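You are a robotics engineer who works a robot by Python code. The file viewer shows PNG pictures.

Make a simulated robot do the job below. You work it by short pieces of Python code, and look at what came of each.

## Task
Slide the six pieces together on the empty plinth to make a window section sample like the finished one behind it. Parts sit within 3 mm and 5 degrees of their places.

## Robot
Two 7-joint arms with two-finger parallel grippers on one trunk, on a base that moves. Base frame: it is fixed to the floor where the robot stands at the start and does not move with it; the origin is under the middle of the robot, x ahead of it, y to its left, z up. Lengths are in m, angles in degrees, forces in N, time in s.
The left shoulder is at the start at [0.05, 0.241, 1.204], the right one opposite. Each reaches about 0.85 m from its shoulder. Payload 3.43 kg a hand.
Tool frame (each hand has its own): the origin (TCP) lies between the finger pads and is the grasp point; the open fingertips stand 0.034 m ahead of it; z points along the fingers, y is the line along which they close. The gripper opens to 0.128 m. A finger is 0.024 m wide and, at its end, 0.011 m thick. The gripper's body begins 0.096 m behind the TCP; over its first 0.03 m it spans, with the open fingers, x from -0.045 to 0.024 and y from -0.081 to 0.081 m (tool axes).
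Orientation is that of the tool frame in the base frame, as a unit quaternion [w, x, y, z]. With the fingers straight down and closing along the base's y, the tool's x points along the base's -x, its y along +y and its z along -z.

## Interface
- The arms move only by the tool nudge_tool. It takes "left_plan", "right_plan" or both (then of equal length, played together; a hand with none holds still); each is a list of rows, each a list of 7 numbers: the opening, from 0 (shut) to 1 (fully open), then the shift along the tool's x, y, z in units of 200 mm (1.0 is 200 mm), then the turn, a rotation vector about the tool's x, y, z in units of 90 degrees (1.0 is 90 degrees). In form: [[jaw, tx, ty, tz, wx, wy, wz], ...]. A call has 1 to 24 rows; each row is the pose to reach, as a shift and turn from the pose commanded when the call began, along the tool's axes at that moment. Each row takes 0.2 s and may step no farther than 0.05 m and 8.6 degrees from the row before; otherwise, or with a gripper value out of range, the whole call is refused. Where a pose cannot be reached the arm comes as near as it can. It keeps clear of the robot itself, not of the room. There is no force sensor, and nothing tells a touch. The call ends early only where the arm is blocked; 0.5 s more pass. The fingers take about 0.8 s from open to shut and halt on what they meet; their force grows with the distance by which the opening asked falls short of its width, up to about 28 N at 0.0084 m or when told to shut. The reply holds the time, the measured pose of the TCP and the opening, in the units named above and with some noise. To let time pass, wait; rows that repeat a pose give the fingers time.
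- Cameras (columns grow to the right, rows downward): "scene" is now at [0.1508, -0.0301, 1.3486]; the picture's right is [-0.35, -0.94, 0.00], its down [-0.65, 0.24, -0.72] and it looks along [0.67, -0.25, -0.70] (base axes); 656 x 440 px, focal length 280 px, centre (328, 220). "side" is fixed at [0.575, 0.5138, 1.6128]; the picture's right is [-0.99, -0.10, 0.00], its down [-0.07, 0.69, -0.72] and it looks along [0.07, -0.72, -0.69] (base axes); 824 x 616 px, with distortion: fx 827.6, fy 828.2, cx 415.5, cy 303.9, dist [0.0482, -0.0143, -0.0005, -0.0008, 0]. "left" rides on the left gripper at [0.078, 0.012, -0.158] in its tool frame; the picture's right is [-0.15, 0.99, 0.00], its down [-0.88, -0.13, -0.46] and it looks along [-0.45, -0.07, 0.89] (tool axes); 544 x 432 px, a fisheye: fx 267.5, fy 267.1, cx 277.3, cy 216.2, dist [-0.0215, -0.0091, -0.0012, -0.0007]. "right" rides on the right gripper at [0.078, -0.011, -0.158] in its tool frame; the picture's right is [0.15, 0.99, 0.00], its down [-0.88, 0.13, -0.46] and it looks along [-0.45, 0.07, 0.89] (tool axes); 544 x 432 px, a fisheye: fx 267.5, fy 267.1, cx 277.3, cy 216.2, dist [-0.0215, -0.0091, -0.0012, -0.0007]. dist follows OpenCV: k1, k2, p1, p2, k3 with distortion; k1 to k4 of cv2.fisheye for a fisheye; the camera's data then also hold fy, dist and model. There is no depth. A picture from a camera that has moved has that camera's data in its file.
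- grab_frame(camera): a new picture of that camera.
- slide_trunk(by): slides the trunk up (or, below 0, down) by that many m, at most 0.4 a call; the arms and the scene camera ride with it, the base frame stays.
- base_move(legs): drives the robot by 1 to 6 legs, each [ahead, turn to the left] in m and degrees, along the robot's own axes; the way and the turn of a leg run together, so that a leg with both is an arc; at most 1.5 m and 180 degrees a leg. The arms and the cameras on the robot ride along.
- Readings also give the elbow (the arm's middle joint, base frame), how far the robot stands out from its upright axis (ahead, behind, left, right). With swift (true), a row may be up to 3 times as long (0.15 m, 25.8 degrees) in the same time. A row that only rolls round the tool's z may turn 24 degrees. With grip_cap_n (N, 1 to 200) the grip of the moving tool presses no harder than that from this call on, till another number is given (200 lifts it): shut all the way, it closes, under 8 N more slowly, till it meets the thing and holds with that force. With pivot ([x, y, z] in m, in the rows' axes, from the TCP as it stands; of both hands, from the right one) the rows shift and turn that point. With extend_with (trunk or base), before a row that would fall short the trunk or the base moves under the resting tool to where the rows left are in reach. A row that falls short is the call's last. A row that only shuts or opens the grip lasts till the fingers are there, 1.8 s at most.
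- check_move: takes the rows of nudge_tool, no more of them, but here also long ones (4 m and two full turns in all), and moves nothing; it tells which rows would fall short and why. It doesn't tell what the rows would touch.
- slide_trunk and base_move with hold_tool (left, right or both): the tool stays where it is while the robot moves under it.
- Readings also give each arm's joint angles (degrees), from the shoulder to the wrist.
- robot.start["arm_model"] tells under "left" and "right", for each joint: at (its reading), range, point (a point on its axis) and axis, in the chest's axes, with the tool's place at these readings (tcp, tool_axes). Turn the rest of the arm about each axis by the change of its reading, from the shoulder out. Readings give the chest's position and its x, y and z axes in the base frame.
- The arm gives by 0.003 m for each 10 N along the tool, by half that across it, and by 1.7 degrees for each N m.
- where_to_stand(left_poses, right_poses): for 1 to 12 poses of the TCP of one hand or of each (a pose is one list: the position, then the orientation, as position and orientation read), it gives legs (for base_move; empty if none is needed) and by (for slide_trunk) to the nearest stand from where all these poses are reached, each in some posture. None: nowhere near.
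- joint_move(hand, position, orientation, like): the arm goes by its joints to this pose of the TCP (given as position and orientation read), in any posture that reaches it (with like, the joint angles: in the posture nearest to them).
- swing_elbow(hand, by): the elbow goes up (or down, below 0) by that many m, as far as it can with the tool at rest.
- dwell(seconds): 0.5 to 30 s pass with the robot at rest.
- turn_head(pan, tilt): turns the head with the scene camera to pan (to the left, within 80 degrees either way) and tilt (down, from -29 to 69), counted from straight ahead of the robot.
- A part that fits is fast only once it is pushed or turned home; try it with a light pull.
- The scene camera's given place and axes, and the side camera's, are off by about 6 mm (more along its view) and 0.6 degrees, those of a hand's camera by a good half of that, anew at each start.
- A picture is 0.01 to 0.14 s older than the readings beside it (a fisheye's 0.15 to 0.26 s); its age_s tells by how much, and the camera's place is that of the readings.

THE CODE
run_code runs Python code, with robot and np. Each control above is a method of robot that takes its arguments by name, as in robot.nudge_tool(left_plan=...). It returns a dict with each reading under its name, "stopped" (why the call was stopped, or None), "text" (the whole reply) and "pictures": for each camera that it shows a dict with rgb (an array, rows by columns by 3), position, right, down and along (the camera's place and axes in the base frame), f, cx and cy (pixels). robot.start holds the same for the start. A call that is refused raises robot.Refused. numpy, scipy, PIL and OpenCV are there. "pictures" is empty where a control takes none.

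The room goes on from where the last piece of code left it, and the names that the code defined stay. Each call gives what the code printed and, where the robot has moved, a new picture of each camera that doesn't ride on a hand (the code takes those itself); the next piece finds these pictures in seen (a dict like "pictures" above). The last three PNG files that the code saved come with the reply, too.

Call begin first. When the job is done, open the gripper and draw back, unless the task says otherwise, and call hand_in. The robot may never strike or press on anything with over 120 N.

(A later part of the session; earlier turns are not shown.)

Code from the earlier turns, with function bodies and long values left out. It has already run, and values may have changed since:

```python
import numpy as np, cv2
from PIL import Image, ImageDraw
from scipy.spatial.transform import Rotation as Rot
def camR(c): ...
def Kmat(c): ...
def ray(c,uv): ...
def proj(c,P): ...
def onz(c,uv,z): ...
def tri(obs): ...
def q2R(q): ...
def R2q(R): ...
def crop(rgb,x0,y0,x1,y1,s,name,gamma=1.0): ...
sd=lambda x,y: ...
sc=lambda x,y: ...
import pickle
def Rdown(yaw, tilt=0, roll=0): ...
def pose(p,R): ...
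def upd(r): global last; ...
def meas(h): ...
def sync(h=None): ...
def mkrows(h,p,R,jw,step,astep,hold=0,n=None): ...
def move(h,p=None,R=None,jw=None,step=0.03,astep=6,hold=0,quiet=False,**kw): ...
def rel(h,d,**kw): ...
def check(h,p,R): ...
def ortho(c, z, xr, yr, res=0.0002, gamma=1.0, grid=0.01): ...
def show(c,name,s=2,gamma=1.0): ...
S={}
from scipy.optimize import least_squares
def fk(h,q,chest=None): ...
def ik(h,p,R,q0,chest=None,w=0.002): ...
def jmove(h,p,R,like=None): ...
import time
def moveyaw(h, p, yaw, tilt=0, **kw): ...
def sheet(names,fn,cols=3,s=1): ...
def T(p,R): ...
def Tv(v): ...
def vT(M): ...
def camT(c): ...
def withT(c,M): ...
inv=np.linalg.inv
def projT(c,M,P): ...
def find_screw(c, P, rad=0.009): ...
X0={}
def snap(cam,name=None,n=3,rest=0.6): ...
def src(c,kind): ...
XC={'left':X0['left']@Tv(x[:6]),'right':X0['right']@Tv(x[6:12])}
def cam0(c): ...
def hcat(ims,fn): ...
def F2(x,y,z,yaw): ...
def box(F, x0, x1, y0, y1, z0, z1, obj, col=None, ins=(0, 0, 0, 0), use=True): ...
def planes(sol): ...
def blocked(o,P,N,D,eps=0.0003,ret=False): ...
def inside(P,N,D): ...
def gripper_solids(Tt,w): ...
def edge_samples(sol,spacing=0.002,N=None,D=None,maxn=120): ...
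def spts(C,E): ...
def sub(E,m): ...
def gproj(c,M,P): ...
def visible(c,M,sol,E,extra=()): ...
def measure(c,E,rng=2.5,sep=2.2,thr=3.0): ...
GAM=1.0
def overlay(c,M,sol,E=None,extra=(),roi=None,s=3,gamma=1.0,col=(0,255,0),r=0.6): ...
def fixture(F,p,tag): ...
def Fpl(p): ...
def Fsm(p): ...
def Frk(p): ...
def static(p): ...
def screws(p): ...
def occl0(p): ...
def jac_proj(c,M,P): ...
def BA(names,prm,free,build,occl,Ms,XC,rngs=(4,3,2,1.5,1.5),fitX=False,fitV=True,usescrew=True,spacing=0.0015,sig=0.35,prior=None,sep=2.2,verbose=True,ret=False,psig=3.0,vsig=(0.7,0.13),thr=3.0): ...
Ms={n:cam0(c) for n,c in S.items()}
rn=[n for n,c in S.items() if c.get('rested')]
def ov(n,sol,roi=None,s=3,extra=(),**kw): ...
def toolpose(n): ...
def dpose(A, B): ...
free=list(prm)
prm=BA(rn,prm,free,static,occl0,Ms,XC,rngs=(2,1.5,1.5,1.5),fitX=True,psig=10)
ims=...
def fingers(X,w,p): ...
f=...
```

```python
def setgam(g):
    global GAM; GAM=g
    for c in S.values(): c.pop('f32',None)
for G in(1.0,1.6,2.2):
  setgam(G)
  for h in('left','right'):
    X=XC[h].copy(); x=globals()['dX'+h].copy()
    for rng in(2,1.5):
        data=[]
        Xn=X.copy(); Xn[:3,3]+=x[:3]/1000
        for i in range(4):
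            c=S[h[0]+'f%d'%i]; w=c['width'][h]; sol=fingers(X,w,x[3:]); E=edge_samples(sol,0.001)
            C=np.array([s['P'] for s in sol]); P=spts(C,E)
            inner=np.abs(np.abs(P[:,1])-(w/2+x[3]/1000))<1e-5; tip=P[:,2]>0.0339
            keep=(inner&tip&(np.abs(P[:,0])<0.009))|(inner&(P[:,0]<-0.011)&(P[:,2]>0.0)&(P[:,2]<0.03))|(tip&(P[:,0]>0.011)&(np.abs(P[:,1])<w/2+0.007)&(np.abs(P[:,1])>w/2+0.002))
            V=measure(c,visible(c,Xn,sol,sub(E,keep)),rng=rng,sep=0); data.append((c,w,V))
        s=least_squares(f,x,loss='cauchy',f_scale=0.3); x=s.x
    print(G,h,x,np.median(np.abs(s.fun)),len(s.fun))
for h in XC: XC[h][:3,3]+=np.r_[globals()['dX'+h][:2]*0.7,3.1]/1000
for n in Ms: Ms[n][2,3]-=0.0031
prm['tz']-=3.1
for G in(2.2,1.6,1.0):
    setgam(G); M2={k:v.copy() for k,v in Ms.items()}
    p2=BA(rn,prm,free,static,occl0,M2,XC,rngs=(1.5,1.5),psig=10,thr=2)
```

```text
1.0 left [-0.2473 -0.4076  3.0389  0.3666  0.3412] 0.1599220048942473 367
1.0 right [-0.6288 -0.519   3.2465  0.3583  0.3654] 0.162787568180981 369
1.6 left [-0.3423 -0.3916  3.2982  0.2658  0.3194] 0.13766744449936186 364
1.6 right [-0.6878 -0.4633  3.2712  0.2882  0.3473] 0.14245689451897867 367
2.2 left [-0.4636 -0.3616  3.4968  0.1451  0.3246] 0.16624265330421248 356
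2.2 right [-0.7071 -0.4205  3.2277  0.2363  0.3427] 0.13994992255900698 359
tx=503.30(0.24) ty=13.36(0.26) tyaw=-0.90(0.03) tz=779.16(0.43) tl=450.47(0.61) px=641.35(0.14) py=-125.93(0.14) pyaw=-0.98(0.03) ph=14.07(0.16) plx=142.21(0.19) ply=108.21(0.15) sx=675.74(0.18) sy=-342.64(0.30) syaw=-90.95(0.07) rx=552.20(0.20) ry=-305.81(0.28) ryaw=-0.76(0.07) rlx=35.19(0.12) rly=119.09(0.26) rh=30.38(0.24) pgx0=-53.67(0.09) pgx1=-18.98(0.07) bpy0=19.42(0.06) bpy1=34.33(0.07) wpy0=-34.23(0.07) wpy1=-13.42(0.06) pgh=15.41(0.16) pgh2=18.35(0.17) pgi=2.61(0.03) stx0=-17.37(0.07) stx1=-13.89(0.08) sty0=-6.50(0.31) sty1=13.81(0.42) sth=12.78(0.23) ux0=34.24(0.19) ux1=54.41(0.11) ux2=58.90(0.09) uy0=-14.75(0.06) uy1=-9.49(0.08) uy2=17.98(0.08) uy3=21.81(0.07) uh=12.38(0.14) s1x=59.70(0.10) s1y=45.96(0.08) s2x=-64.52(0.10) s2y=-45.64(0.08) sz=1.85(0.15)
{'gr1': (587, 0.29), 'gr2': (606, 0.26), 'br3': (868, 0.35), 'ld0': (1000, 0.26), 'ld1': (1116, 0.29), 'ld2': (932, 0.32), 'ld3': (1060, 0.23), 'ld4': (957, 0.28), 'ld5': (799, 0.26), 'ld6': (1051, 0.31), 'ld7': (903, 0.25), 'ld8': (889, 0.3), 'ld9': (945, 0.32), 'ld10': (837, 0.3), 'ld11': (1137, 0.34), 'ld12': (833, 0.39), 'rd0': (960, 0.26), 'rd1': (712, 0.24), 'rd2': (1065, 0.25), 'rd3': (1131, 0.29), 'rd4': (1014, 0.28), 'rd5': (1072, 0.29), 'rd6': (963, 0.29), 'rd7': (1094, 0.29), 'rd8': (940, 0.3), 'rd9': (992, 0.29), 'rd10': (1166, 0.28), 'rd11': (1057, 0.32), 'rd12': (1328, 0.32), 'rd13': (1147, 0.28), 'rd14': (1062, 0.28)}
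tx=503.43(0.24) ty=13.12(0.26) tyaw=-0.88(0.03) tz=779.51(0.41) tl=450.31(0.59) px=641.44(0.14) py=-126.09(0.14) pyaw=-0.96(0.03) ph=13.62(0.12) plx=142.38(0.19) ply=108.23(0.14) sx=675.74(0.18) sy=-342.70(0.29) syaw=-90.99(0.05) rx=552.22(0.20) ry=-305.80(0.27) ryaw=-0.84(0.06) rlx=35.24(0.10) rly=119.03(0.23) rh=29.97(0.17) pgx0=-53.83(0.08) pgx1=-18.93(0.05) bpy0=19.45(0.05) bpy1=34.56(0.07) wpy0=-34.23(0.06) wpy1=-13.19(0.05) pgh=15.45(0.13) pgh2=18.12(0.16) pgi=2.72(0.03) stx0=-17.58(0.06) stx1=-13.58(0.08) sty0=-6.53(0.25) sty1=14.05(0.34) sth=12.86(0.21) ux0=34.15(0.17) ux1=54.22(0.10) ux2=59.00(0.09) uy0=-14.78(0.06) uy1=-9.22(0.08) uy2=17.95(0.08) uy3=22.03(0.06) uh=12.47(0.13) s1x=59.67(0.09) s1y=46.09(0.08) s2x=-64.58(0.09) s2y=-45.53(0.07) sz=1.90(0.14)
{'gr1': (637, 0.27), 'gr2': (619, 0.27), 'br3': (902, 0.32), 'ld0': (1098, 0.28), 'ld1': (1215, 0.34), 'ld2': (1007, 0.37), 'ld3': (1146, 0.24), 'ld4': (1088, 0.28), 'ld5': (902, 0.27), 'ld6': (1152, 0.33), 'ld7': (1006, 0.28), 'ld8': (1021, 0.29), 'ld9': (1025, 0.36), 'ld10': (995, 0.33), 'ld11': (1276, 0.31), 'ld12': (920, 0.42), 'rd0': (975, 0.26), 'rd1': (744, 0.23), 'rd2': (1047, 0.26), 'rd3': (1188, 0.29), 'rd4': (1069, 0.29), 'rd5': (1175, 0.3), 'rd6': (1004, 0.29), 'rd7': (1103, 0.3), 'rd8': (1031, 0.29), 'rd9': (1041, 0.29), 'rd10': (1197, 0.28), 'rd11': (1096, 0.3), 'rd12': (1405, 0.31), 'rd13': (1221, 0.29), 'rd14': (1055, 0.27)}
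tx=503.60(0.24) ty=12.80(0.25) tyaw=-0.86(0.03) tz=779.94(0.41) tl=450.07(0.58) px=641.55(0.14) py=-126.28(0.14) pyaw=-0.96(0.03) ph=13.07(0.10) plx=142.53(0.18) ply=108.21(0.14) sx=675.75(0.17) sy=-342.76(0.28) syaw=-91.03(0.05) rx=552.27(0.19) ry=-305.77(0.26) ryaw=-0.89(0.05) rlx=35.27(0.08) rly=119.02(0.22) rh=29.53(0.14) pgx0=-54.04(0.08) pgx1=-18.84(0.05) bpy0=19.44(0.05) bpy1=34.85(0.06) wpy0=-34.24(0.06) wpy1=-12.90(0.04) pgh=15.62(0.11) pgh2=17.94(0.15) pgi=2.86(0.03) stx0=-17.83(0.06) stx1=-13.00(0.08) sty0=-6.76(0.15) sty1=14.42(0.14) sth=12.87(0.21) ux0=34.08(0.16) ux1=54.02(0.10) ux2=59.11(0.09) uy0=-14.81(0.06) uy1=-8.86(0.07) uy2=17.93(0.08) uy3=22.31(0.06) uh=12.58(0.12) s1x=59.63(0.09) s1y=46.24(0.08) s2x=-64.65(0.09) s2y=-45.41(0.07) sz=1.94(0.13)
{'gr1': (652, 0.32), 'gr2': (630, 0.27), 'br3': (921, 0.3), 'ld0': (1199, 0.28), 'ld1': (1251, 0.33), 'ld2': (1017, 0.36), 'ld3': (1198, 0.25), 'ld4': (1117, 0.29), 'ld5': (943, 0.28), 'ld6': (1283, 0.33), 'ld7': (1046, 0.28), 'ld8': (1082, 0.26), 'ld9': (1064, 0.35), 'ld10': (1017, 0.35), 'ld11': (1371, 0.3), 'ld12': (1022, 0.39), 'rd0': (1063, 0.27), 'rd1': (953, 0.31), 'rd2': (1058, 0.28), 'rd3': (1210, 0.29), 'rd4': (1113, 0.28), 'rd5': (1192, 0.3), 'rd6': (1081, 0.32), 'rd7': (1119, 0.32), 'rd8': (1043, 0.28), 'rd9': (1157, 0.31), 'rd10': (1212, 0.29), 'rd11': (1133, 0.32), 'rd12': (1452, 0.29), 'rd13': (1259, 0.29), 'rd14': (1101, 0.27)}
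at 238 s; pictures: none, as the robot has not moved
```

```python
setgam(2.0)
prm=BA(rn,prm,free,static,occl0,Ms,XC,rngs=(1.5,1.5),psig=10,thr=2,verbose=False)
un=[n for n in S if n not in rn and n[:2] not in('lf','rf','lc','rc')]
for n in un: Ms[n]=cam0(S[n])
BA(un,prm,[],static,occl0,Ms,XC,rngs=(6,4,3,2,1.5),thr=2)
for n in un: print(n,np.round(dpose(toolpose(n),src(S[n],'avg')),1))
open('lib7.py','w').write('''
def tube(F,x0,x1,y0,y1,h,t,obj,col):
    return [box(F,x0,x1,y0,y0+t,0,h,obj,col),box(F,x0,x1,y1-t,y1,0,h,obj,col),box(F,x0,x0+t,y0+t,y1-t,0,h,obj,col),box(F,x1-t,x1,y0+t,y1-t,0,h,obj,col)]
def groove(F,p,h,obj,col):
    # F at the groove's floor centre, +y outward
    o=[]
    for s in(1,-1):
        a,b=sorted((s*p['gc'],s*p['go'])); o.append(box(F,a,b,0,p['gd'],0,h,obj,col))
        a,b=sorted((s*p['gm'],s*p['gc'])); o.append(box(F,a,b,p['gl'],p['gd'],0,h,obj,col))
    return o
def Fm(x,y,z=0,yaw=0): return F2(x/1e3,y/1e3,z/1e3,yaw)
def white(F,p,obj='white'):
    L,W,h=p['L'],p['wW'],p['H']
    o=tube(F,-L,L,-W,W,h,p['wall'],obj,'white')
    for s in(1,-1): o+=groove(F@Fm(s*p['gx'],W),p,h,obj,'white')
    return o+groove(F@Fm(L,p['wby'],0,-90),p,h,obj,'white')
def brown(F,p,obj='brown'):
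    L,W,h,t=p['L'],p['bW'],p['H'],p['wall']
    o=tube(F,-L,L,-W,W,h,t,obj,'brown')
    for s in(1,-1): o+=groove(F@Fm(s*p['gx'],-W,0,180),p,h,obj,'brown')
    o+=[box(F,L,p['bx1'],W-t,W,0,h,obj,'brown'),box(F,L,p['bx1'],p['by0'],p['by0']+t,0,h,obj,'brown'),box(F,p['bx1']-t,p['bx1'],p['by0']+t,W-t,0,h,obj,'brown')]
    o.append(box(F,p['bgx0'],p['bgx1'],p['bgy'],p['by0'],0,h,obj,'black'))
    return o
def strip(F,p,obj='strip'):
    l,h=p['sl'],p['sH']
    return [box(F,-p['sw'],p['sw'],-l+p['sht'],l-p['sht'],0,h,obj,'black'),box(F,-p['shw'],p['shw'],l-p['sht'],l,0,h,obj,'black'),box(F,-p['shw'],p['shw'],-l,-l+p['sht'],0,h,obj,'black')]
def bead(F,p,obj='bead'):
    a,b,h=p['da'],p['db'],p['dH']
    o=tube(F,-a,a,-b,b,h,p['dwall'],obj,'alu')
    o.append(box(F,p['dgx0'],p['dgx1'],b,p['dgy'],0,h,obj,'black'))
    y=p['dty']; o.append(box(F,p['dtx']+p['sht'],-a,y-p['sw'],y+p['sw'],0,h,obj,'alu')); o.append(box(F,p['dtx'],p['dtx']+p['sht'],y-p['shw'],y+p['shw'],0,h,obj,'alu'))
    return o
def glass(F,p,obj='glass'):
    l,w,h,t=p['qL'],p['qW'],p['qH'],p['qt']
    return [box(F,-l,l,w-t,w,0,h,obj,'glass'),box(F,-l,l,-w,-w+t,0,h,obj,'glass'),box(F,-l,-l+p['qs0'],-w+t,w-t,0,h,obj,'black'),box(F,-l+p['qs0'],-l+p['qs1'],-w+t,w-t,0,h,obj,'alu')]
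MOD=dict(white=white,brown=brown,s1=strip,s2=strip,bead=bead,glass=glass)
def Fobj(p,tag,name):
    k=tag+name; base={'S':Fsm(p),'A':Fpl(p),'L':F2(0,0,p['tz']/1e3,0)}[tag]
    return base@Fm(p[k+'x'],p[k+'y'],p.get(k+'z',0),p[k+'a'])@T(np.zeros(3),Rot.from_rotvec([p.get(k+'rx',0),p.get(k+'ry',0),0],degrees=True).as_matrix())
def pieces(p,tag,names=None):
    o=[]
    for n in (MOD if names is None else names): o+=MOD[n](Fobj(p,tag,n),p,tag+n)
    return o
def orthoF(c,M,F,z,xr,yr,res=0.1,gamma=1.0,sol=None,grid=5,gain=1.0,zs=None):
    # view in frame F (mm): up=+x, left=+y
    xs=np.arange(xr[1],xr[0],-res); ys=np.arange(yr[1],yr[0],-res); X,Y=np.meshgrid(xs,ys,indexing='ij')
    P=np.c_[X.ravel(),Y.ravel(),np.full(X.size,z)]/1e3@F[:3,:3].T+F[:3,3]
    uv=gproj(c,M,P).astype(np.float32).reshape(X.shape+(2,))
    a=cv2.remap(c['rgb'].astype(np.float32),uv[...,0],uv[...,1],cv2.INTER_LANCZOS4)
    a=(255*np.clip(a/255.*gain,0,1)**gamma).astype(np.uint8)
    im=Image.fromarray(a); d=ImageDraw.Draw(im)
    for x in np.arange(np.ceil(xr[0]/grid)*grid,xr[1],grid):
        v=(xr[1]-x)/res; d.line([(0,v),(8,v)],fill=(255,255,0)); d.text((10,v-5),'%g'%x,fill=(255,255,0))
    for y in np.arange(np.ceil(yr[0]/grid)*grid,yr[1],grid):
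        u=(yr[1]-y)/res; d.line([(u,0),(u,8)],fill=(255,255,0)); d.text((u-8,10),'%g'%y,fill=(255,255,0))
    if sol:
        E=edge_samples(sol,0.0004,maxn=300); V=visible(c,M,sol,E); P=spts(np.array([s['P'] for s in sol]),V)
        Fi=inv(F); Q=P@Fi[:3,:3].T+Fi[:3,3]; o=Fi[:3,:3]@M[:3,3]+Fi[:3,3]
        if zs is not None: Q=Q[np.any([np.abs(Q[:,2]*1e3-z0)<1.0 for z0 in zs],0)]
        Q=(o+(Q-o)*((z/1e3-o[2])/(Q[:,2]-o[2]))[:,None])*1e3
        for q in Q: 
            u,v=round((yr[1]-q[1])/res),round((xr[1]-q[0])/res); d.rectangle((u,v,u+1,v+1),fill=(0,255,0))
    return im
''')
exec(open('lib7.py').read())
prm.update(L=19.7,wW=12.7,bW=9.7,H=55,wall=2,gx=12.8,go=5.4,gc=3.5,gm=2.0,gd=6.2,gl=4.2,wby=-4,bx1=47,by0=-3.5,bgx0=31,bgx1=47,bgy=-9,
 sl=13.2,sH=75,sw=1.2,shw=2.6,sht=2.3,da=10,db=10,dH=75,dwall=2,dgx0=-6,dgx1=10,dgy=15.5,dty=0,dtx=-16,qL=33,qW=12.5,qH=95,qt=4,qs0=3,qs1=11,
 Swhitex=-36.3,Swhitey=-23.8,Swhitea=0,Sbrownx=-36.3,Sbrowny=26.9,Sbrowna=0,Ss1x=-49,Ss1y=3,Ss1a=0,Ss2x=-23.5,Ss2y=3,Ss2a=0,Sbeadx=0,Sbeady=-26,Sbeada=0,Sglassx=20,Sglassy=4,Sglassa=0,
 Lwhitex=790,Lwhitey=-315,Lwhitea=-38,Lbrownx=834,Lbrowny=-111,Lbrowna=-68,Ls1x=552,Ls1y=-274,Ls1a=0,Ls1z=10,Ls2x=552,Ls2y=-338,Ls2a=0,Ls2z=10,Lbeadx=908,Lbeady=-32,Lbeada=0,Lglassx=688,Lglassy=-470,Lglassa=0)
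Z=F2(0,0,prm['tz']/1e3,0)
hcat([orthoF(S['sm2'],Ms['sm2'],Fsm(prm),55,(-62,25),(-45,42),gamma=0.6,sol=pieces(prm,'S')),orthoF(S['sm6'],Ms['sm6'],Fsm(prm),55,(-62,25),(-45,42),gamma=0.6,sol=pieces(prm,'S'))],'a.png')
hcat([orthoF(S['wh1'],Ms['wh1'],Z,55,(760,820),(-345,-285),sol=pieces(prm,'L',['white'])),orthoF(S['br1'],Ms['br1'],Z,55,(805,870),(-165,-85),gamma=0.6,sol=pieces(prm,'L',['brown']))],'b.png')
hcat([orthoF(S['gr2'],Ms['gr2'],Z,75,(875,940),(-65,0),gamma=0.7),orthoF(S['gl0'],Ms['gl0'],Z,95,(640,740),(-505,-440),gamma=0.9)],'c.png')
```

```text
{'pl0': (884, 0.3), 'pl1': (1085, 0.28), 'sm0': (1195, 0.29), 'sm1': (1054, 0.27), 'sm2': (846, 0.2), 'sm3': (1165, 0.29), 'sm4': (1204, 0.26), 'sm5': (1006, 0.26), 'sm6': (1001, 0.22), 'sm7': (950, 0.21), 'sm8': (975, 0.27), 'rk0': (1048, 0.23), 'wh0': (634, 0.34), 'wh1': (633, 0.31), 'wh2': (661, 0.34), 'gl0': (459, 0.28), 'gl1': (474, 0.22), 'rk1': (694, 0.38), 'rk2': (1019, 0.4), 'br0': (875, 0.29), 'br1': (635, 0.35), 'br2': (412, 0.33), 'gr0': (579, 0.41)}
pl0 [-2.2  0.5  0.3 -0.1  0.1  0.1]
pl1 [-1.2  1.1  3.2  0.   0.  -0. ]
sm0 [-0.5  0.2  0.7 -0.1  0.  -0.1]
sm1 [-1.6  0.4  3.5 -0.1  0.   0.1]
sm2 [-1.3  1.1  0.4  0.   0.2 -0. ]
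sm3 [-0.4  2.  -1.5 -0.  -0.2 -0.1]
sm4 [-0.2  0.1 -0.1  0.   0.1  0.1]
sm5 [-0.7  0.1  1.  -0.1  0.1 -0. ]
sm6 [-0.1  0.9  0.9  0.1  0.2 -0. ]
sm7 [ 0.1  1.4 -1.4  0.1 -0.5 -0.2]
sm8 [ 2.4  0.5 -2.3  0.3 -0.2  0.1]
rk0 [-0.7  0.2 -0.5  0.1 -0.   0. ]
wh0 [-4.8 -0.3 -0.3 -0.7 -0.5 -2.6]
wh1 [-1.2 -0.4  2.7  0.1  0.1 -0. ]
wh2 [-0.8 -5.6 -4.7  0.2 -0.1  0. ]
gl0 [ 0.4  2.3  0.2 -0.3 -0.2 -0. ]
gl1 [ 4.3 -1.7  3.  -0.3 -0.1  0.1]
rk1 [ 1.3  0.3 -1.  -0.1 -0.3  0.2]
rk2 [ 0.1 -2.8  0.5 -0.5  0.1 -0. ]
br0 [-1.4 -1.2  0.   0.6 -0.1 -2.5]
br1 [-1.5 -2.3  1.2  2.  -0.6 -0.7]
br2 [-0.2 -7.9 -0.2  1.9 -1.4 -1.1]
gr0 [-6.1 -7.4  3.5  2.2 -2.2 -0.7]
at 238 s; pictures: a.png, b.png, c.png
```

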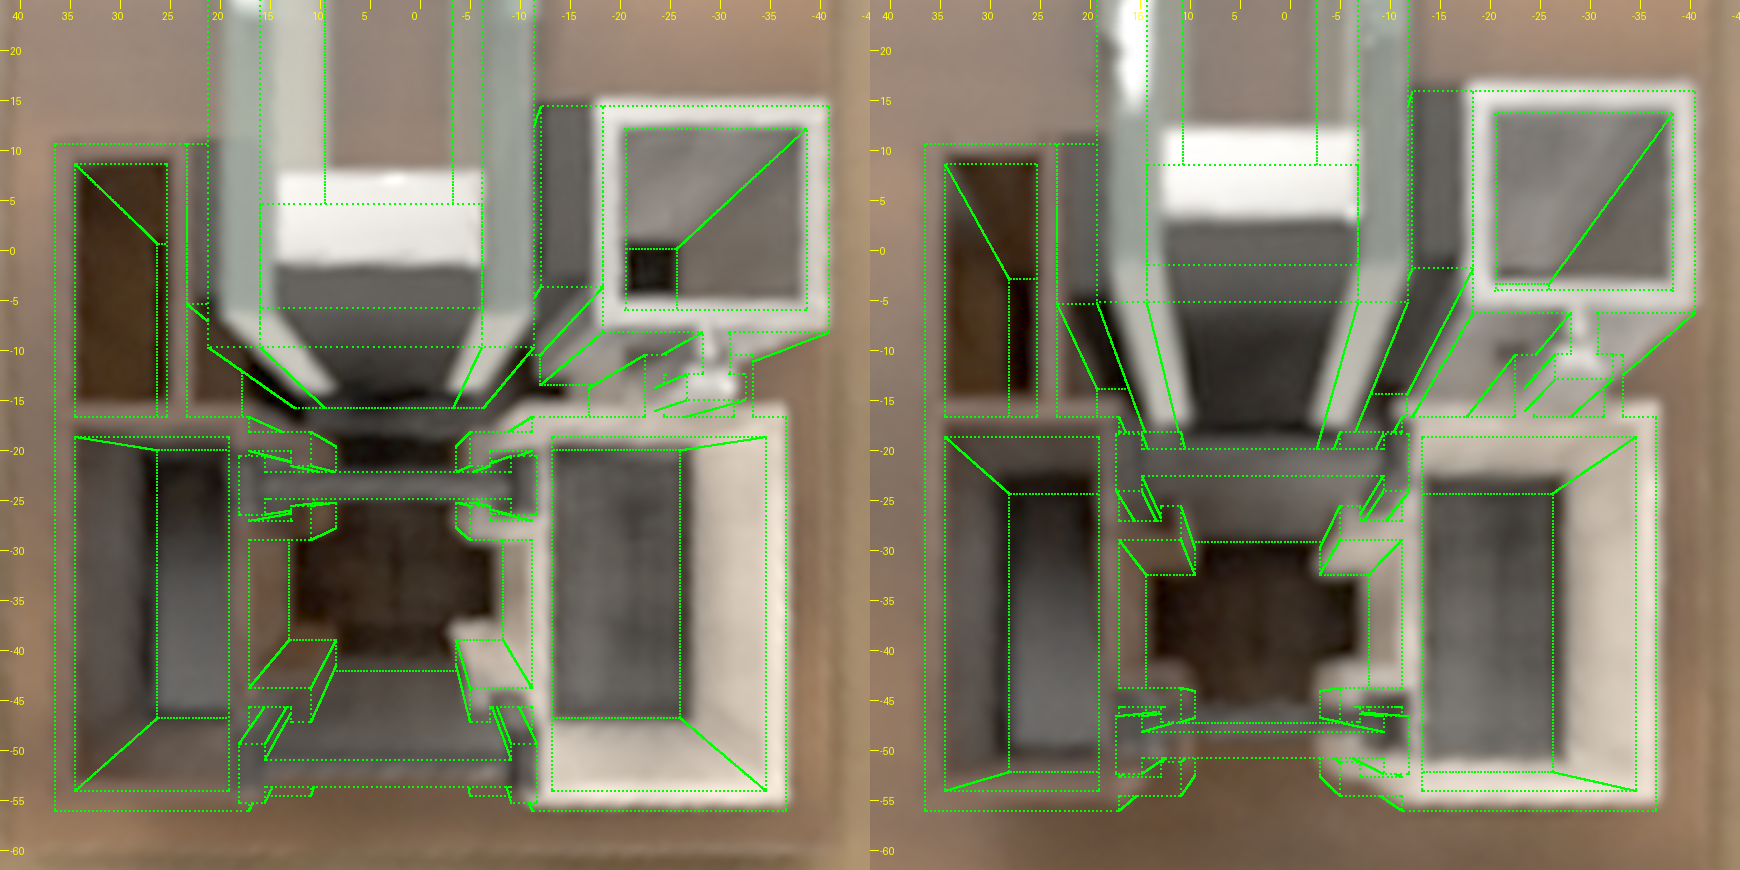

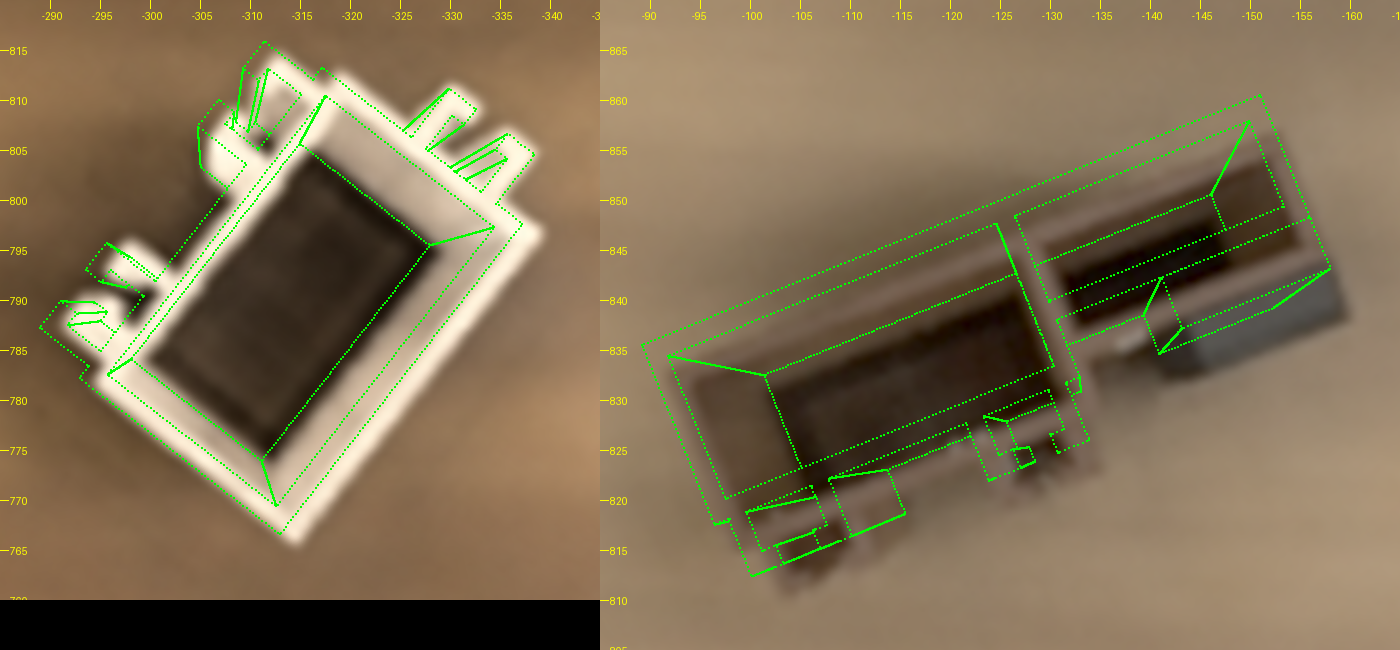

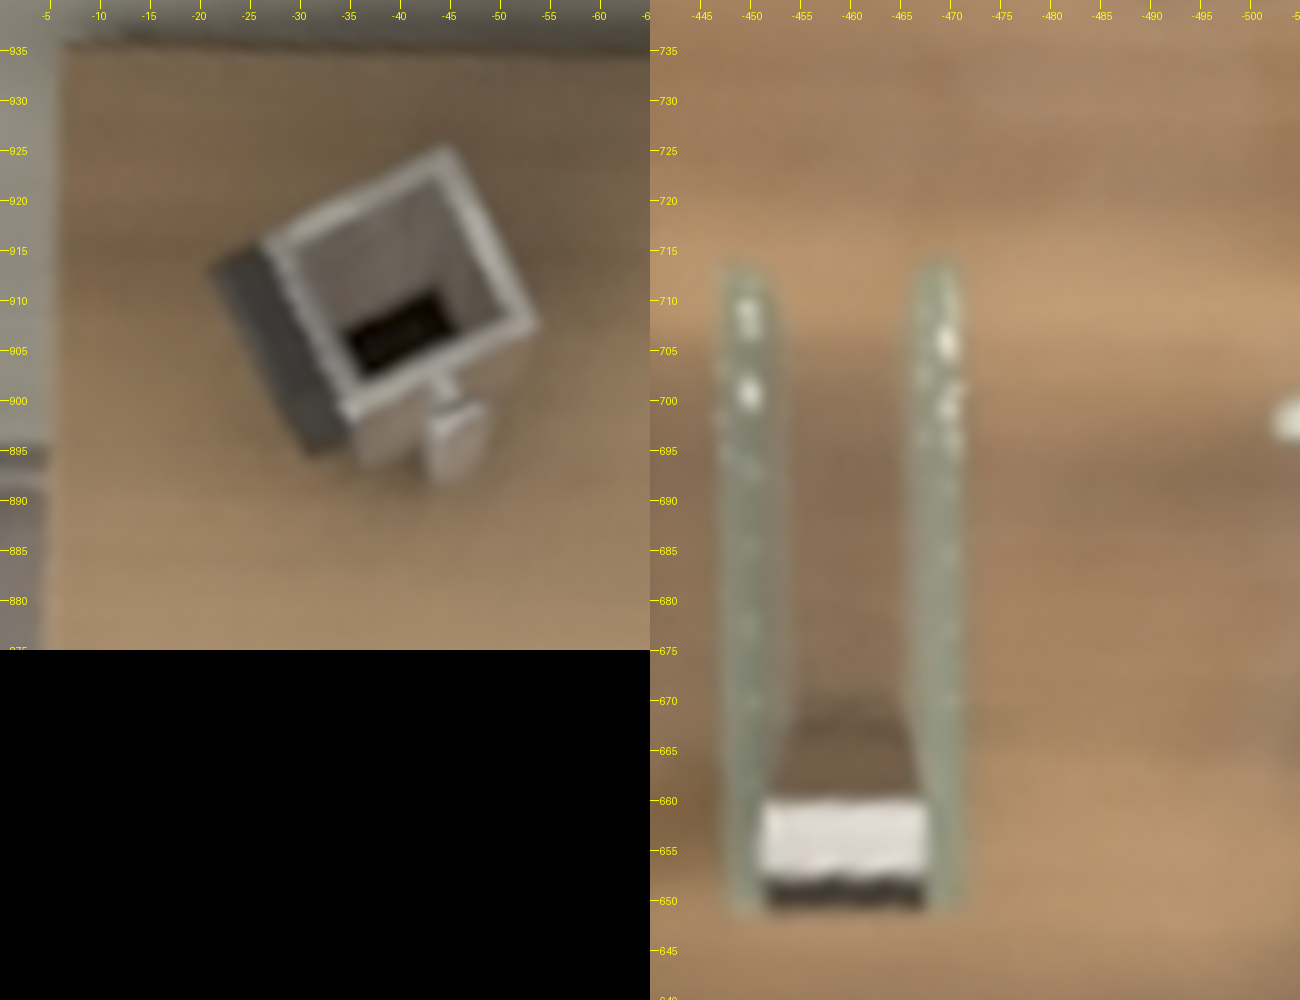

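```python
prm.update(Lwhitex=789.3,Lwhitey=-316.5,Lbrownx=833,Lbrowny=-113,Lbeadx=912,Lbeady=-39.5,Lbeada=27,Lglassx=681.5,Lglassy=-459.5,qL=32.5,qW=12,Sglassx=21,Sglassy=3.3,Sbeadx=0.7,Sbeady=-25.7,Swhitex=-35.7,Sbrownx=-35.7,Ss1x=-48.5,Ss2x=-23,wby=-2.5,dgx0=-9)
for n in('br1','br2','gr0','wh2','gl1'): Ms[n]=cam0(S[n])
loose=list(MOD)
def full(p): return static(p)+pieces(p,'S')+pieces(p,'L',loose)
def occl1(p):
    I=np.eye(4); return [box(I,500,960,-900,-520,780,930,'o',use=False),box(I,790,880,-900,-500,780,1130,'o',use=False)]
def roi_of(n,P,m=12):
    uv=gproj(S[n],Ms[n],P); H,W=S[n]['rgb'].shape[:2]
    return (int(max(0,uv[:,0].min()-m)),int(max(0,uv[:,1].min()-m)),int(min(W,uv[:,0].max()+m)),int(min(H,uv[:,1].max()+m)))
def ovo(n,sol,focus,size=520,m=10,**kw):
    P=np.vstack([s['P'] for s in sol if s['obj'] in focus]); r=roi_of(n,P,m)
    return ov(n,sol,r,s=size/max(r[2]-r[0],r[3]-r[1]),**kw)
def grid(ims,cols,fn):
    rows=[hcat(ims[i:i+cols],None) for i in range(0,len(ims),cols)]
    o=Image.new('RGB',(max(r.width for r in rows),sum(r.height for r in rows))); y=0
    for r in rows: o.paste(r,(0,y)); y+=r.height
    o.save(fn)
sol=full(prm); Sn=['S'+n for n in MOD]
grid([ovo('rd10',sol,Sn,gamma=0.7),ovo('rd5',sol,Sn,gamma=0.7),ovo('wh1',sol,Sn,gamma=0.7),ovo('rd10',sol,['rack','Ls1','Ls2'],gamma=0.7),ovo('rd13',sol,['Lglass'],gamma=0.8),ovo('rd5',sol,['rack','Ls1','Ls2'],gamma=0.7),ovo('ld5',sol,['Lbrown'],gamma=0.7),ovo('ld5',sol,['Lbead'],gamma=0.7),ovo('rd13',sol,['Lwhite'])],3,'a.png')
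```

```text
at 238 s; pictures: a.png
```

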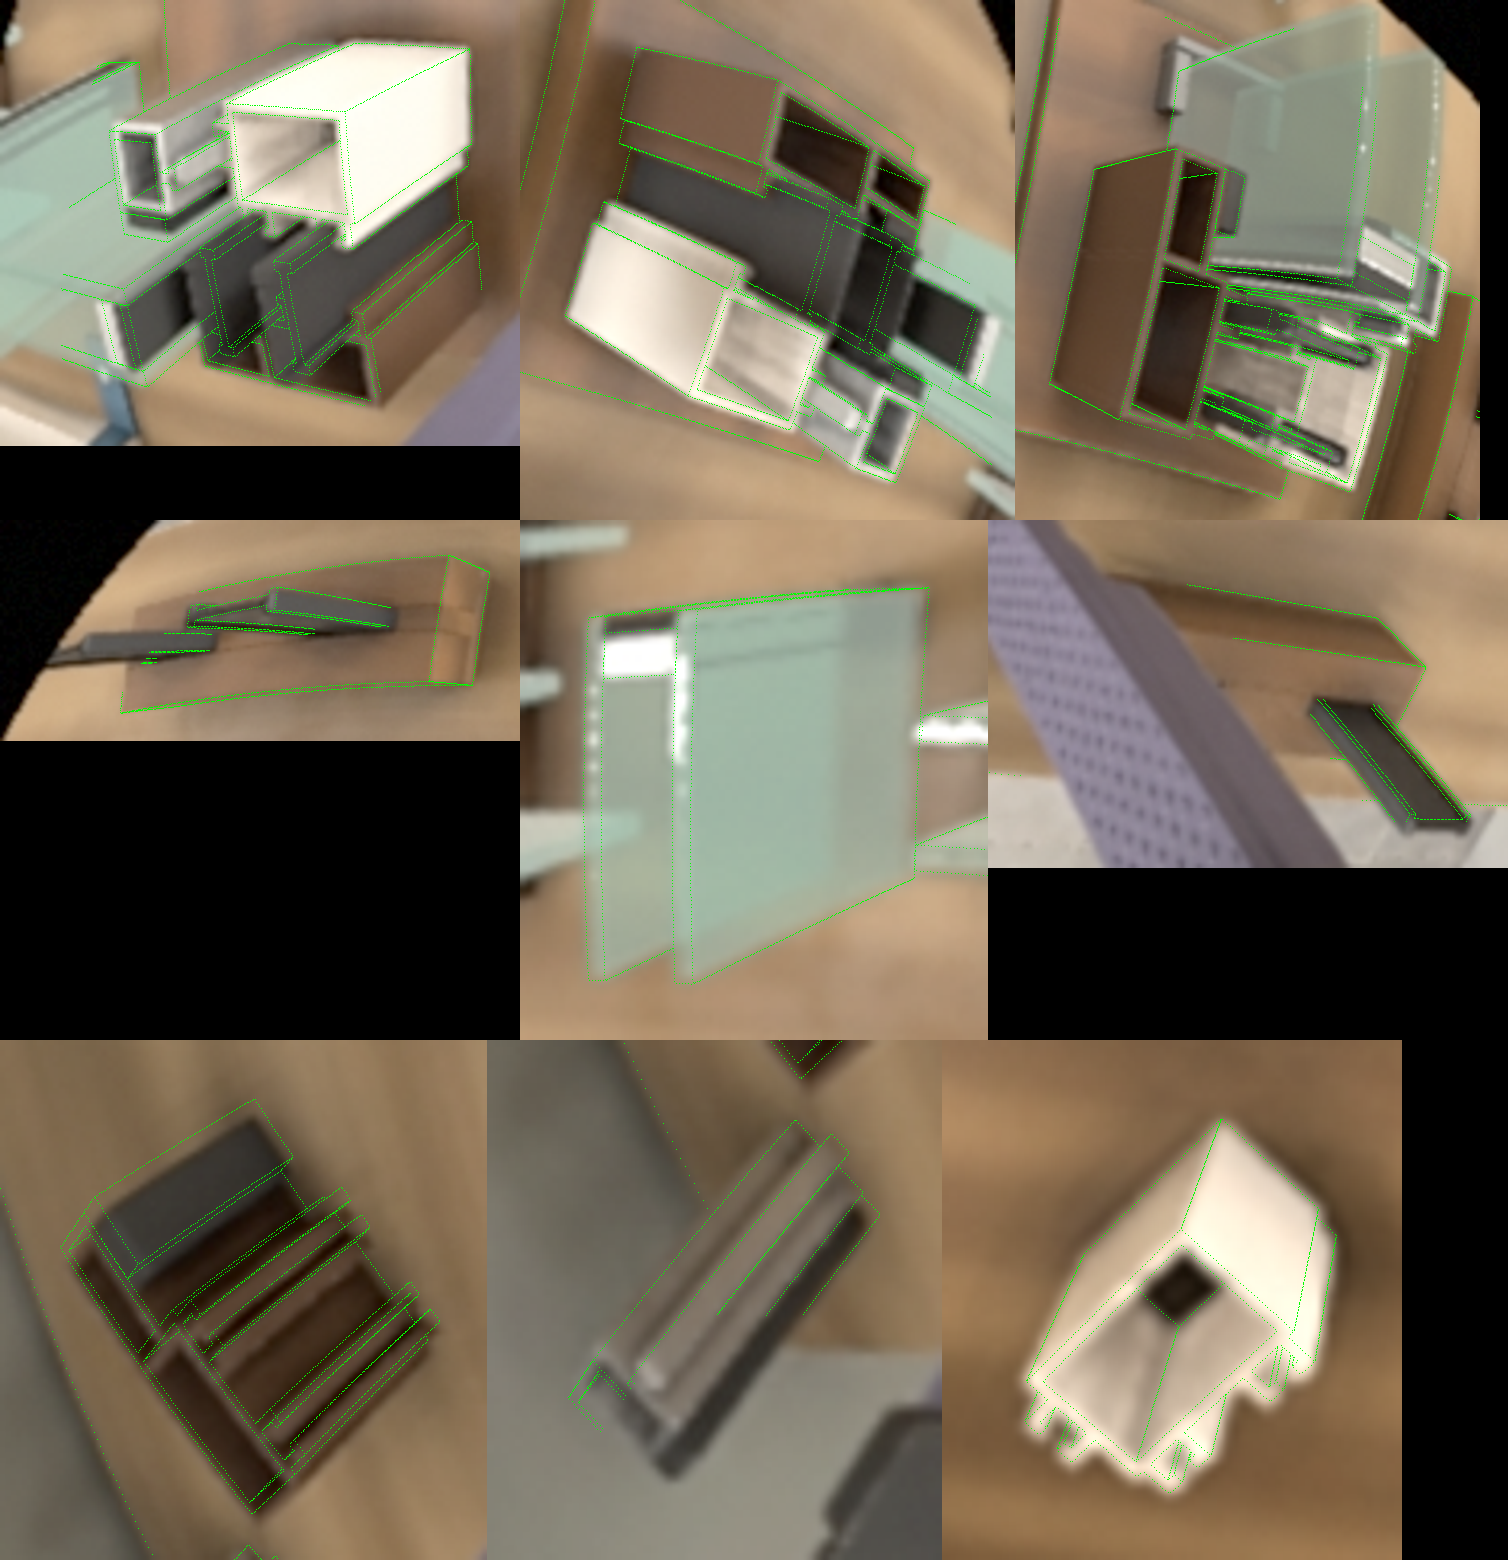

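```python
prm.update(sH=80,Ls1z=8,Ls2z=8,dH=77)
shape='L wW bW H wall gx go gd wby bx1 by0 bgx0 bgx1 bgy sl sH sw shw sht da db dH dwall dgx0 dgx1 dgy dty dtx qL qW qH qt qs0 qs1'.split()
poses=[t+n+k for t in 'SL' for n in MOD for k in 'xya']+['Ls1z','Ls2z']
def full(p): return static(p)+pieces(p,'S')+pieces(p,'L',loose)+fixture(Fsm(p),p,'S')
alln=rn+[n for n in un if n not in('br2','gr0','wh0','br0')]
t0=time.time()
prm=BA(alln,prm,shape+poses+['sx','sy','syaw'],full,occl1,Ms,XC,rngs=(2.5,2,1.5,1.2),thr=2,spacing=0.002,sep=2.0,psig=2)
print(time.time()-t0)
pickle.dump((prm,Ms,XC),open('state1.pkl','wb'))
```

```text
L=19.71(0.03) wW=12.74(0.02) bW=9.89(0.07) H=54.96(0.24) wall=1.52(0.05) gx=11.98(0.04) go=5.12(0.05) gd=6.46(0.05) wby=-2.10(0.17) bx1=46.48(0.18) by0=-3.67(0.21) bgx0=32.29(0.32) bgx1=44.66(0.16) bgy=-9.34(0.17) sl=13.76(0.17) sH=80.56(0.55) sw=1.13(0.08) shw=2.95(0.04) sht=0.27(0.33) da=10.16(0.04) db=10.47(0.03) dH=71.41(0.14) dwall=1.99(0.05) dgx0=-7.53(0.17) dgx1=10.37(0.19) dgy=16.60(0.06) dty=0.55(0.08) dtx=-16.05(0.24) qL=32.13(0.03) qW=11.58(0.03) qH=95.38(0.08) qt=3.52(0.03) qs0=4.09(0.05) qs1=10.69(0.07) Swhitex=-34.64(0.08) Swhitey=-23.87(0.05) Swhitea=0.88(0.10) Sbrownx=-34.38(0.14) Sbrowny=27.21(0.08) Sbrowna=-0.26(0.18) Ss1x=-46.41(0.20) Ss1y=2.90(0.86) Ss1a=1.20(1.01) Ss2x=-21.62(0.24) Ss2y=3.26(0.41) Ss2a=-0.46(1.27) Sbeadx=2.10(0.08) Sbeady=-26.30(0.04) Sbeada=-0.02(0.19) Sglassx=22.57(0.08) Sglassy=3.57(0.04) Sglassa=-0.11(0.06) Lwhitex=789.63(0.06) Lwhitey=-316.44(0.05) Lwhitea=-38.36(0.09) Lbrownx=830.98(0.19) Lbrowny=-112.93(0.11) Lbrowna=-64.01(0.33) Ls1x=553.20(0.11) Ls1y=-273.60(0.18) Ls1a=-1.70(0.48) Ls2x=552.24(0.10) Ls2y=-337.25(0.24) Ls2a=0.79(0.48) Lbeadx=912.47(0.13) Lbeady=-40.12(0.10) Lbeada=26.66(0.41) Lglassx=681.57(0.07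) Lglassy=-459.83(0.10) Lglassa=0.86(0.12) Ls1z=8.00(0.62) Ls2z=7.91(0.75) sx=675.84(0.04) sy=-342.40(0.07) syaw=-90.94(0.04)
{'gr1': (910, 0.33), 'gr2': (921, 0.28), 'br3': (1304, 0.34), 'ld0': (1535, 0.29), 'ld1': (1339, 0.28), 'ld2': (1040, 0.33), 'ld3': (1434, 0.21), 'ld4': (1285, 0.23), 'ld5': (1144, 0.28), 'ld6': (1440, 0.27), 'ld7': (1246, 0.23), 'ld8': (1325, 0.31), 'ld9': (1353, 0.31), 'ld10': (1009, 0.32), 'ld11': (1597, 0.29), 'ld12': (1307, 0.38), 'rd0': (1244, 0.26), 'rd1': (1085, 0.25), 'rd2': (1300, 0.28), 'rd3': (1660, 0.26), 'rd4': (1528, 0.29), 'rd5': (1480, 0.29), 'rd6': (995, 0.31), 'rd7': (1524, 0.3), 'rd8': (1119, 0.25), 'rd9': (1488, 0.29), 'rd10': (1388, 0.29), 'rd11': (1068, 0.37), 'rd12': (1901, 0.35), 'rd13': (1939, 0.32), 'rd14': (1286, 0.36), 'pl0': (1414, 0.32), 'pl1': (1357, 0.28), 'sm0': (1574, 0.29), 'sm1': (1638, 0.32), 'sm2': (1896, 0.33), 'sm3': (1718, 0.29), 'sm4': (1784, 0.28), 'sm5': (1769, 0.31), 'sm6': (1902, 0.3), 'sm7': (1353, 0.31), 'sm8': (1221, 0.4), 'rk0': (1271, 0.32), 'wh1': (1079, 0.34), 'wh2': (811, 0.74), 'gl0': (1013, 0.38), 'gl1': (840, 0.66), 'rk1': (1214, 0.43), 'rk2': (1426, 0.43), 'br1': (1136, 0.33)}
109.77628660202026
at 238 s; pictures: none, as the robot has not moved
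```

```python
Z=F2(0,0,prm['tz']/1e3,0); H=prm['H']
hcat([orthoF(S[n],Ms[n],Fsm(prm),H,(-62,25),(-45,42),gamma=0.6,sol=pieces(prm,'S'),zs=[H,prm['sH'],prm['dH'],prm['qH']]) for n in('sm2','sm6')],'a.png')
hcat([orthoF(S['wh1'],Ms['wh1'],Fobj(prm,'L','white'),H,(-25,32),(-18,25),res=0.07,sol=pieces(prm,'L',['white']),zs=[H]),orthoF(S['wh2'],Ms['wh2'],Fobj(prm,'L','white'),H,(-25,32),(-18,25),res=0.07),orthoF(S['br1'],Ms['br1'],Fobj(prm,'L','brown'),H,(-25,52),(-20,15),res=0.07,gamma=0.6,gain=2,sol=pieces(prm,'L',['brown']),zs=[H])],'b.png')
sol=full(prm)
grid([ovo('rd10',sol,Sn,gamma=0.7),ovo('rd5',sol,Sn,gamma=0.7),ovo('wh1',sol,Sn,gamma=0.7),ovo('rd13',sol,['Ls1'],gamma=0.7),ovo('rk2',sol,['Ls1'],gamma=0.8),ovo('gr2',sol,['Lbead'],gamma=0.7),ovo('ld5',sol,['Lbrown'],gamma=0.7),ovo('ld5',sol,['Lbead'],gamma=0.7),ovo('br1',sol,['Lwhite'])],3,'c.png')
```

```text
at 238 s; pictures: a.png, b.png, c.png
```

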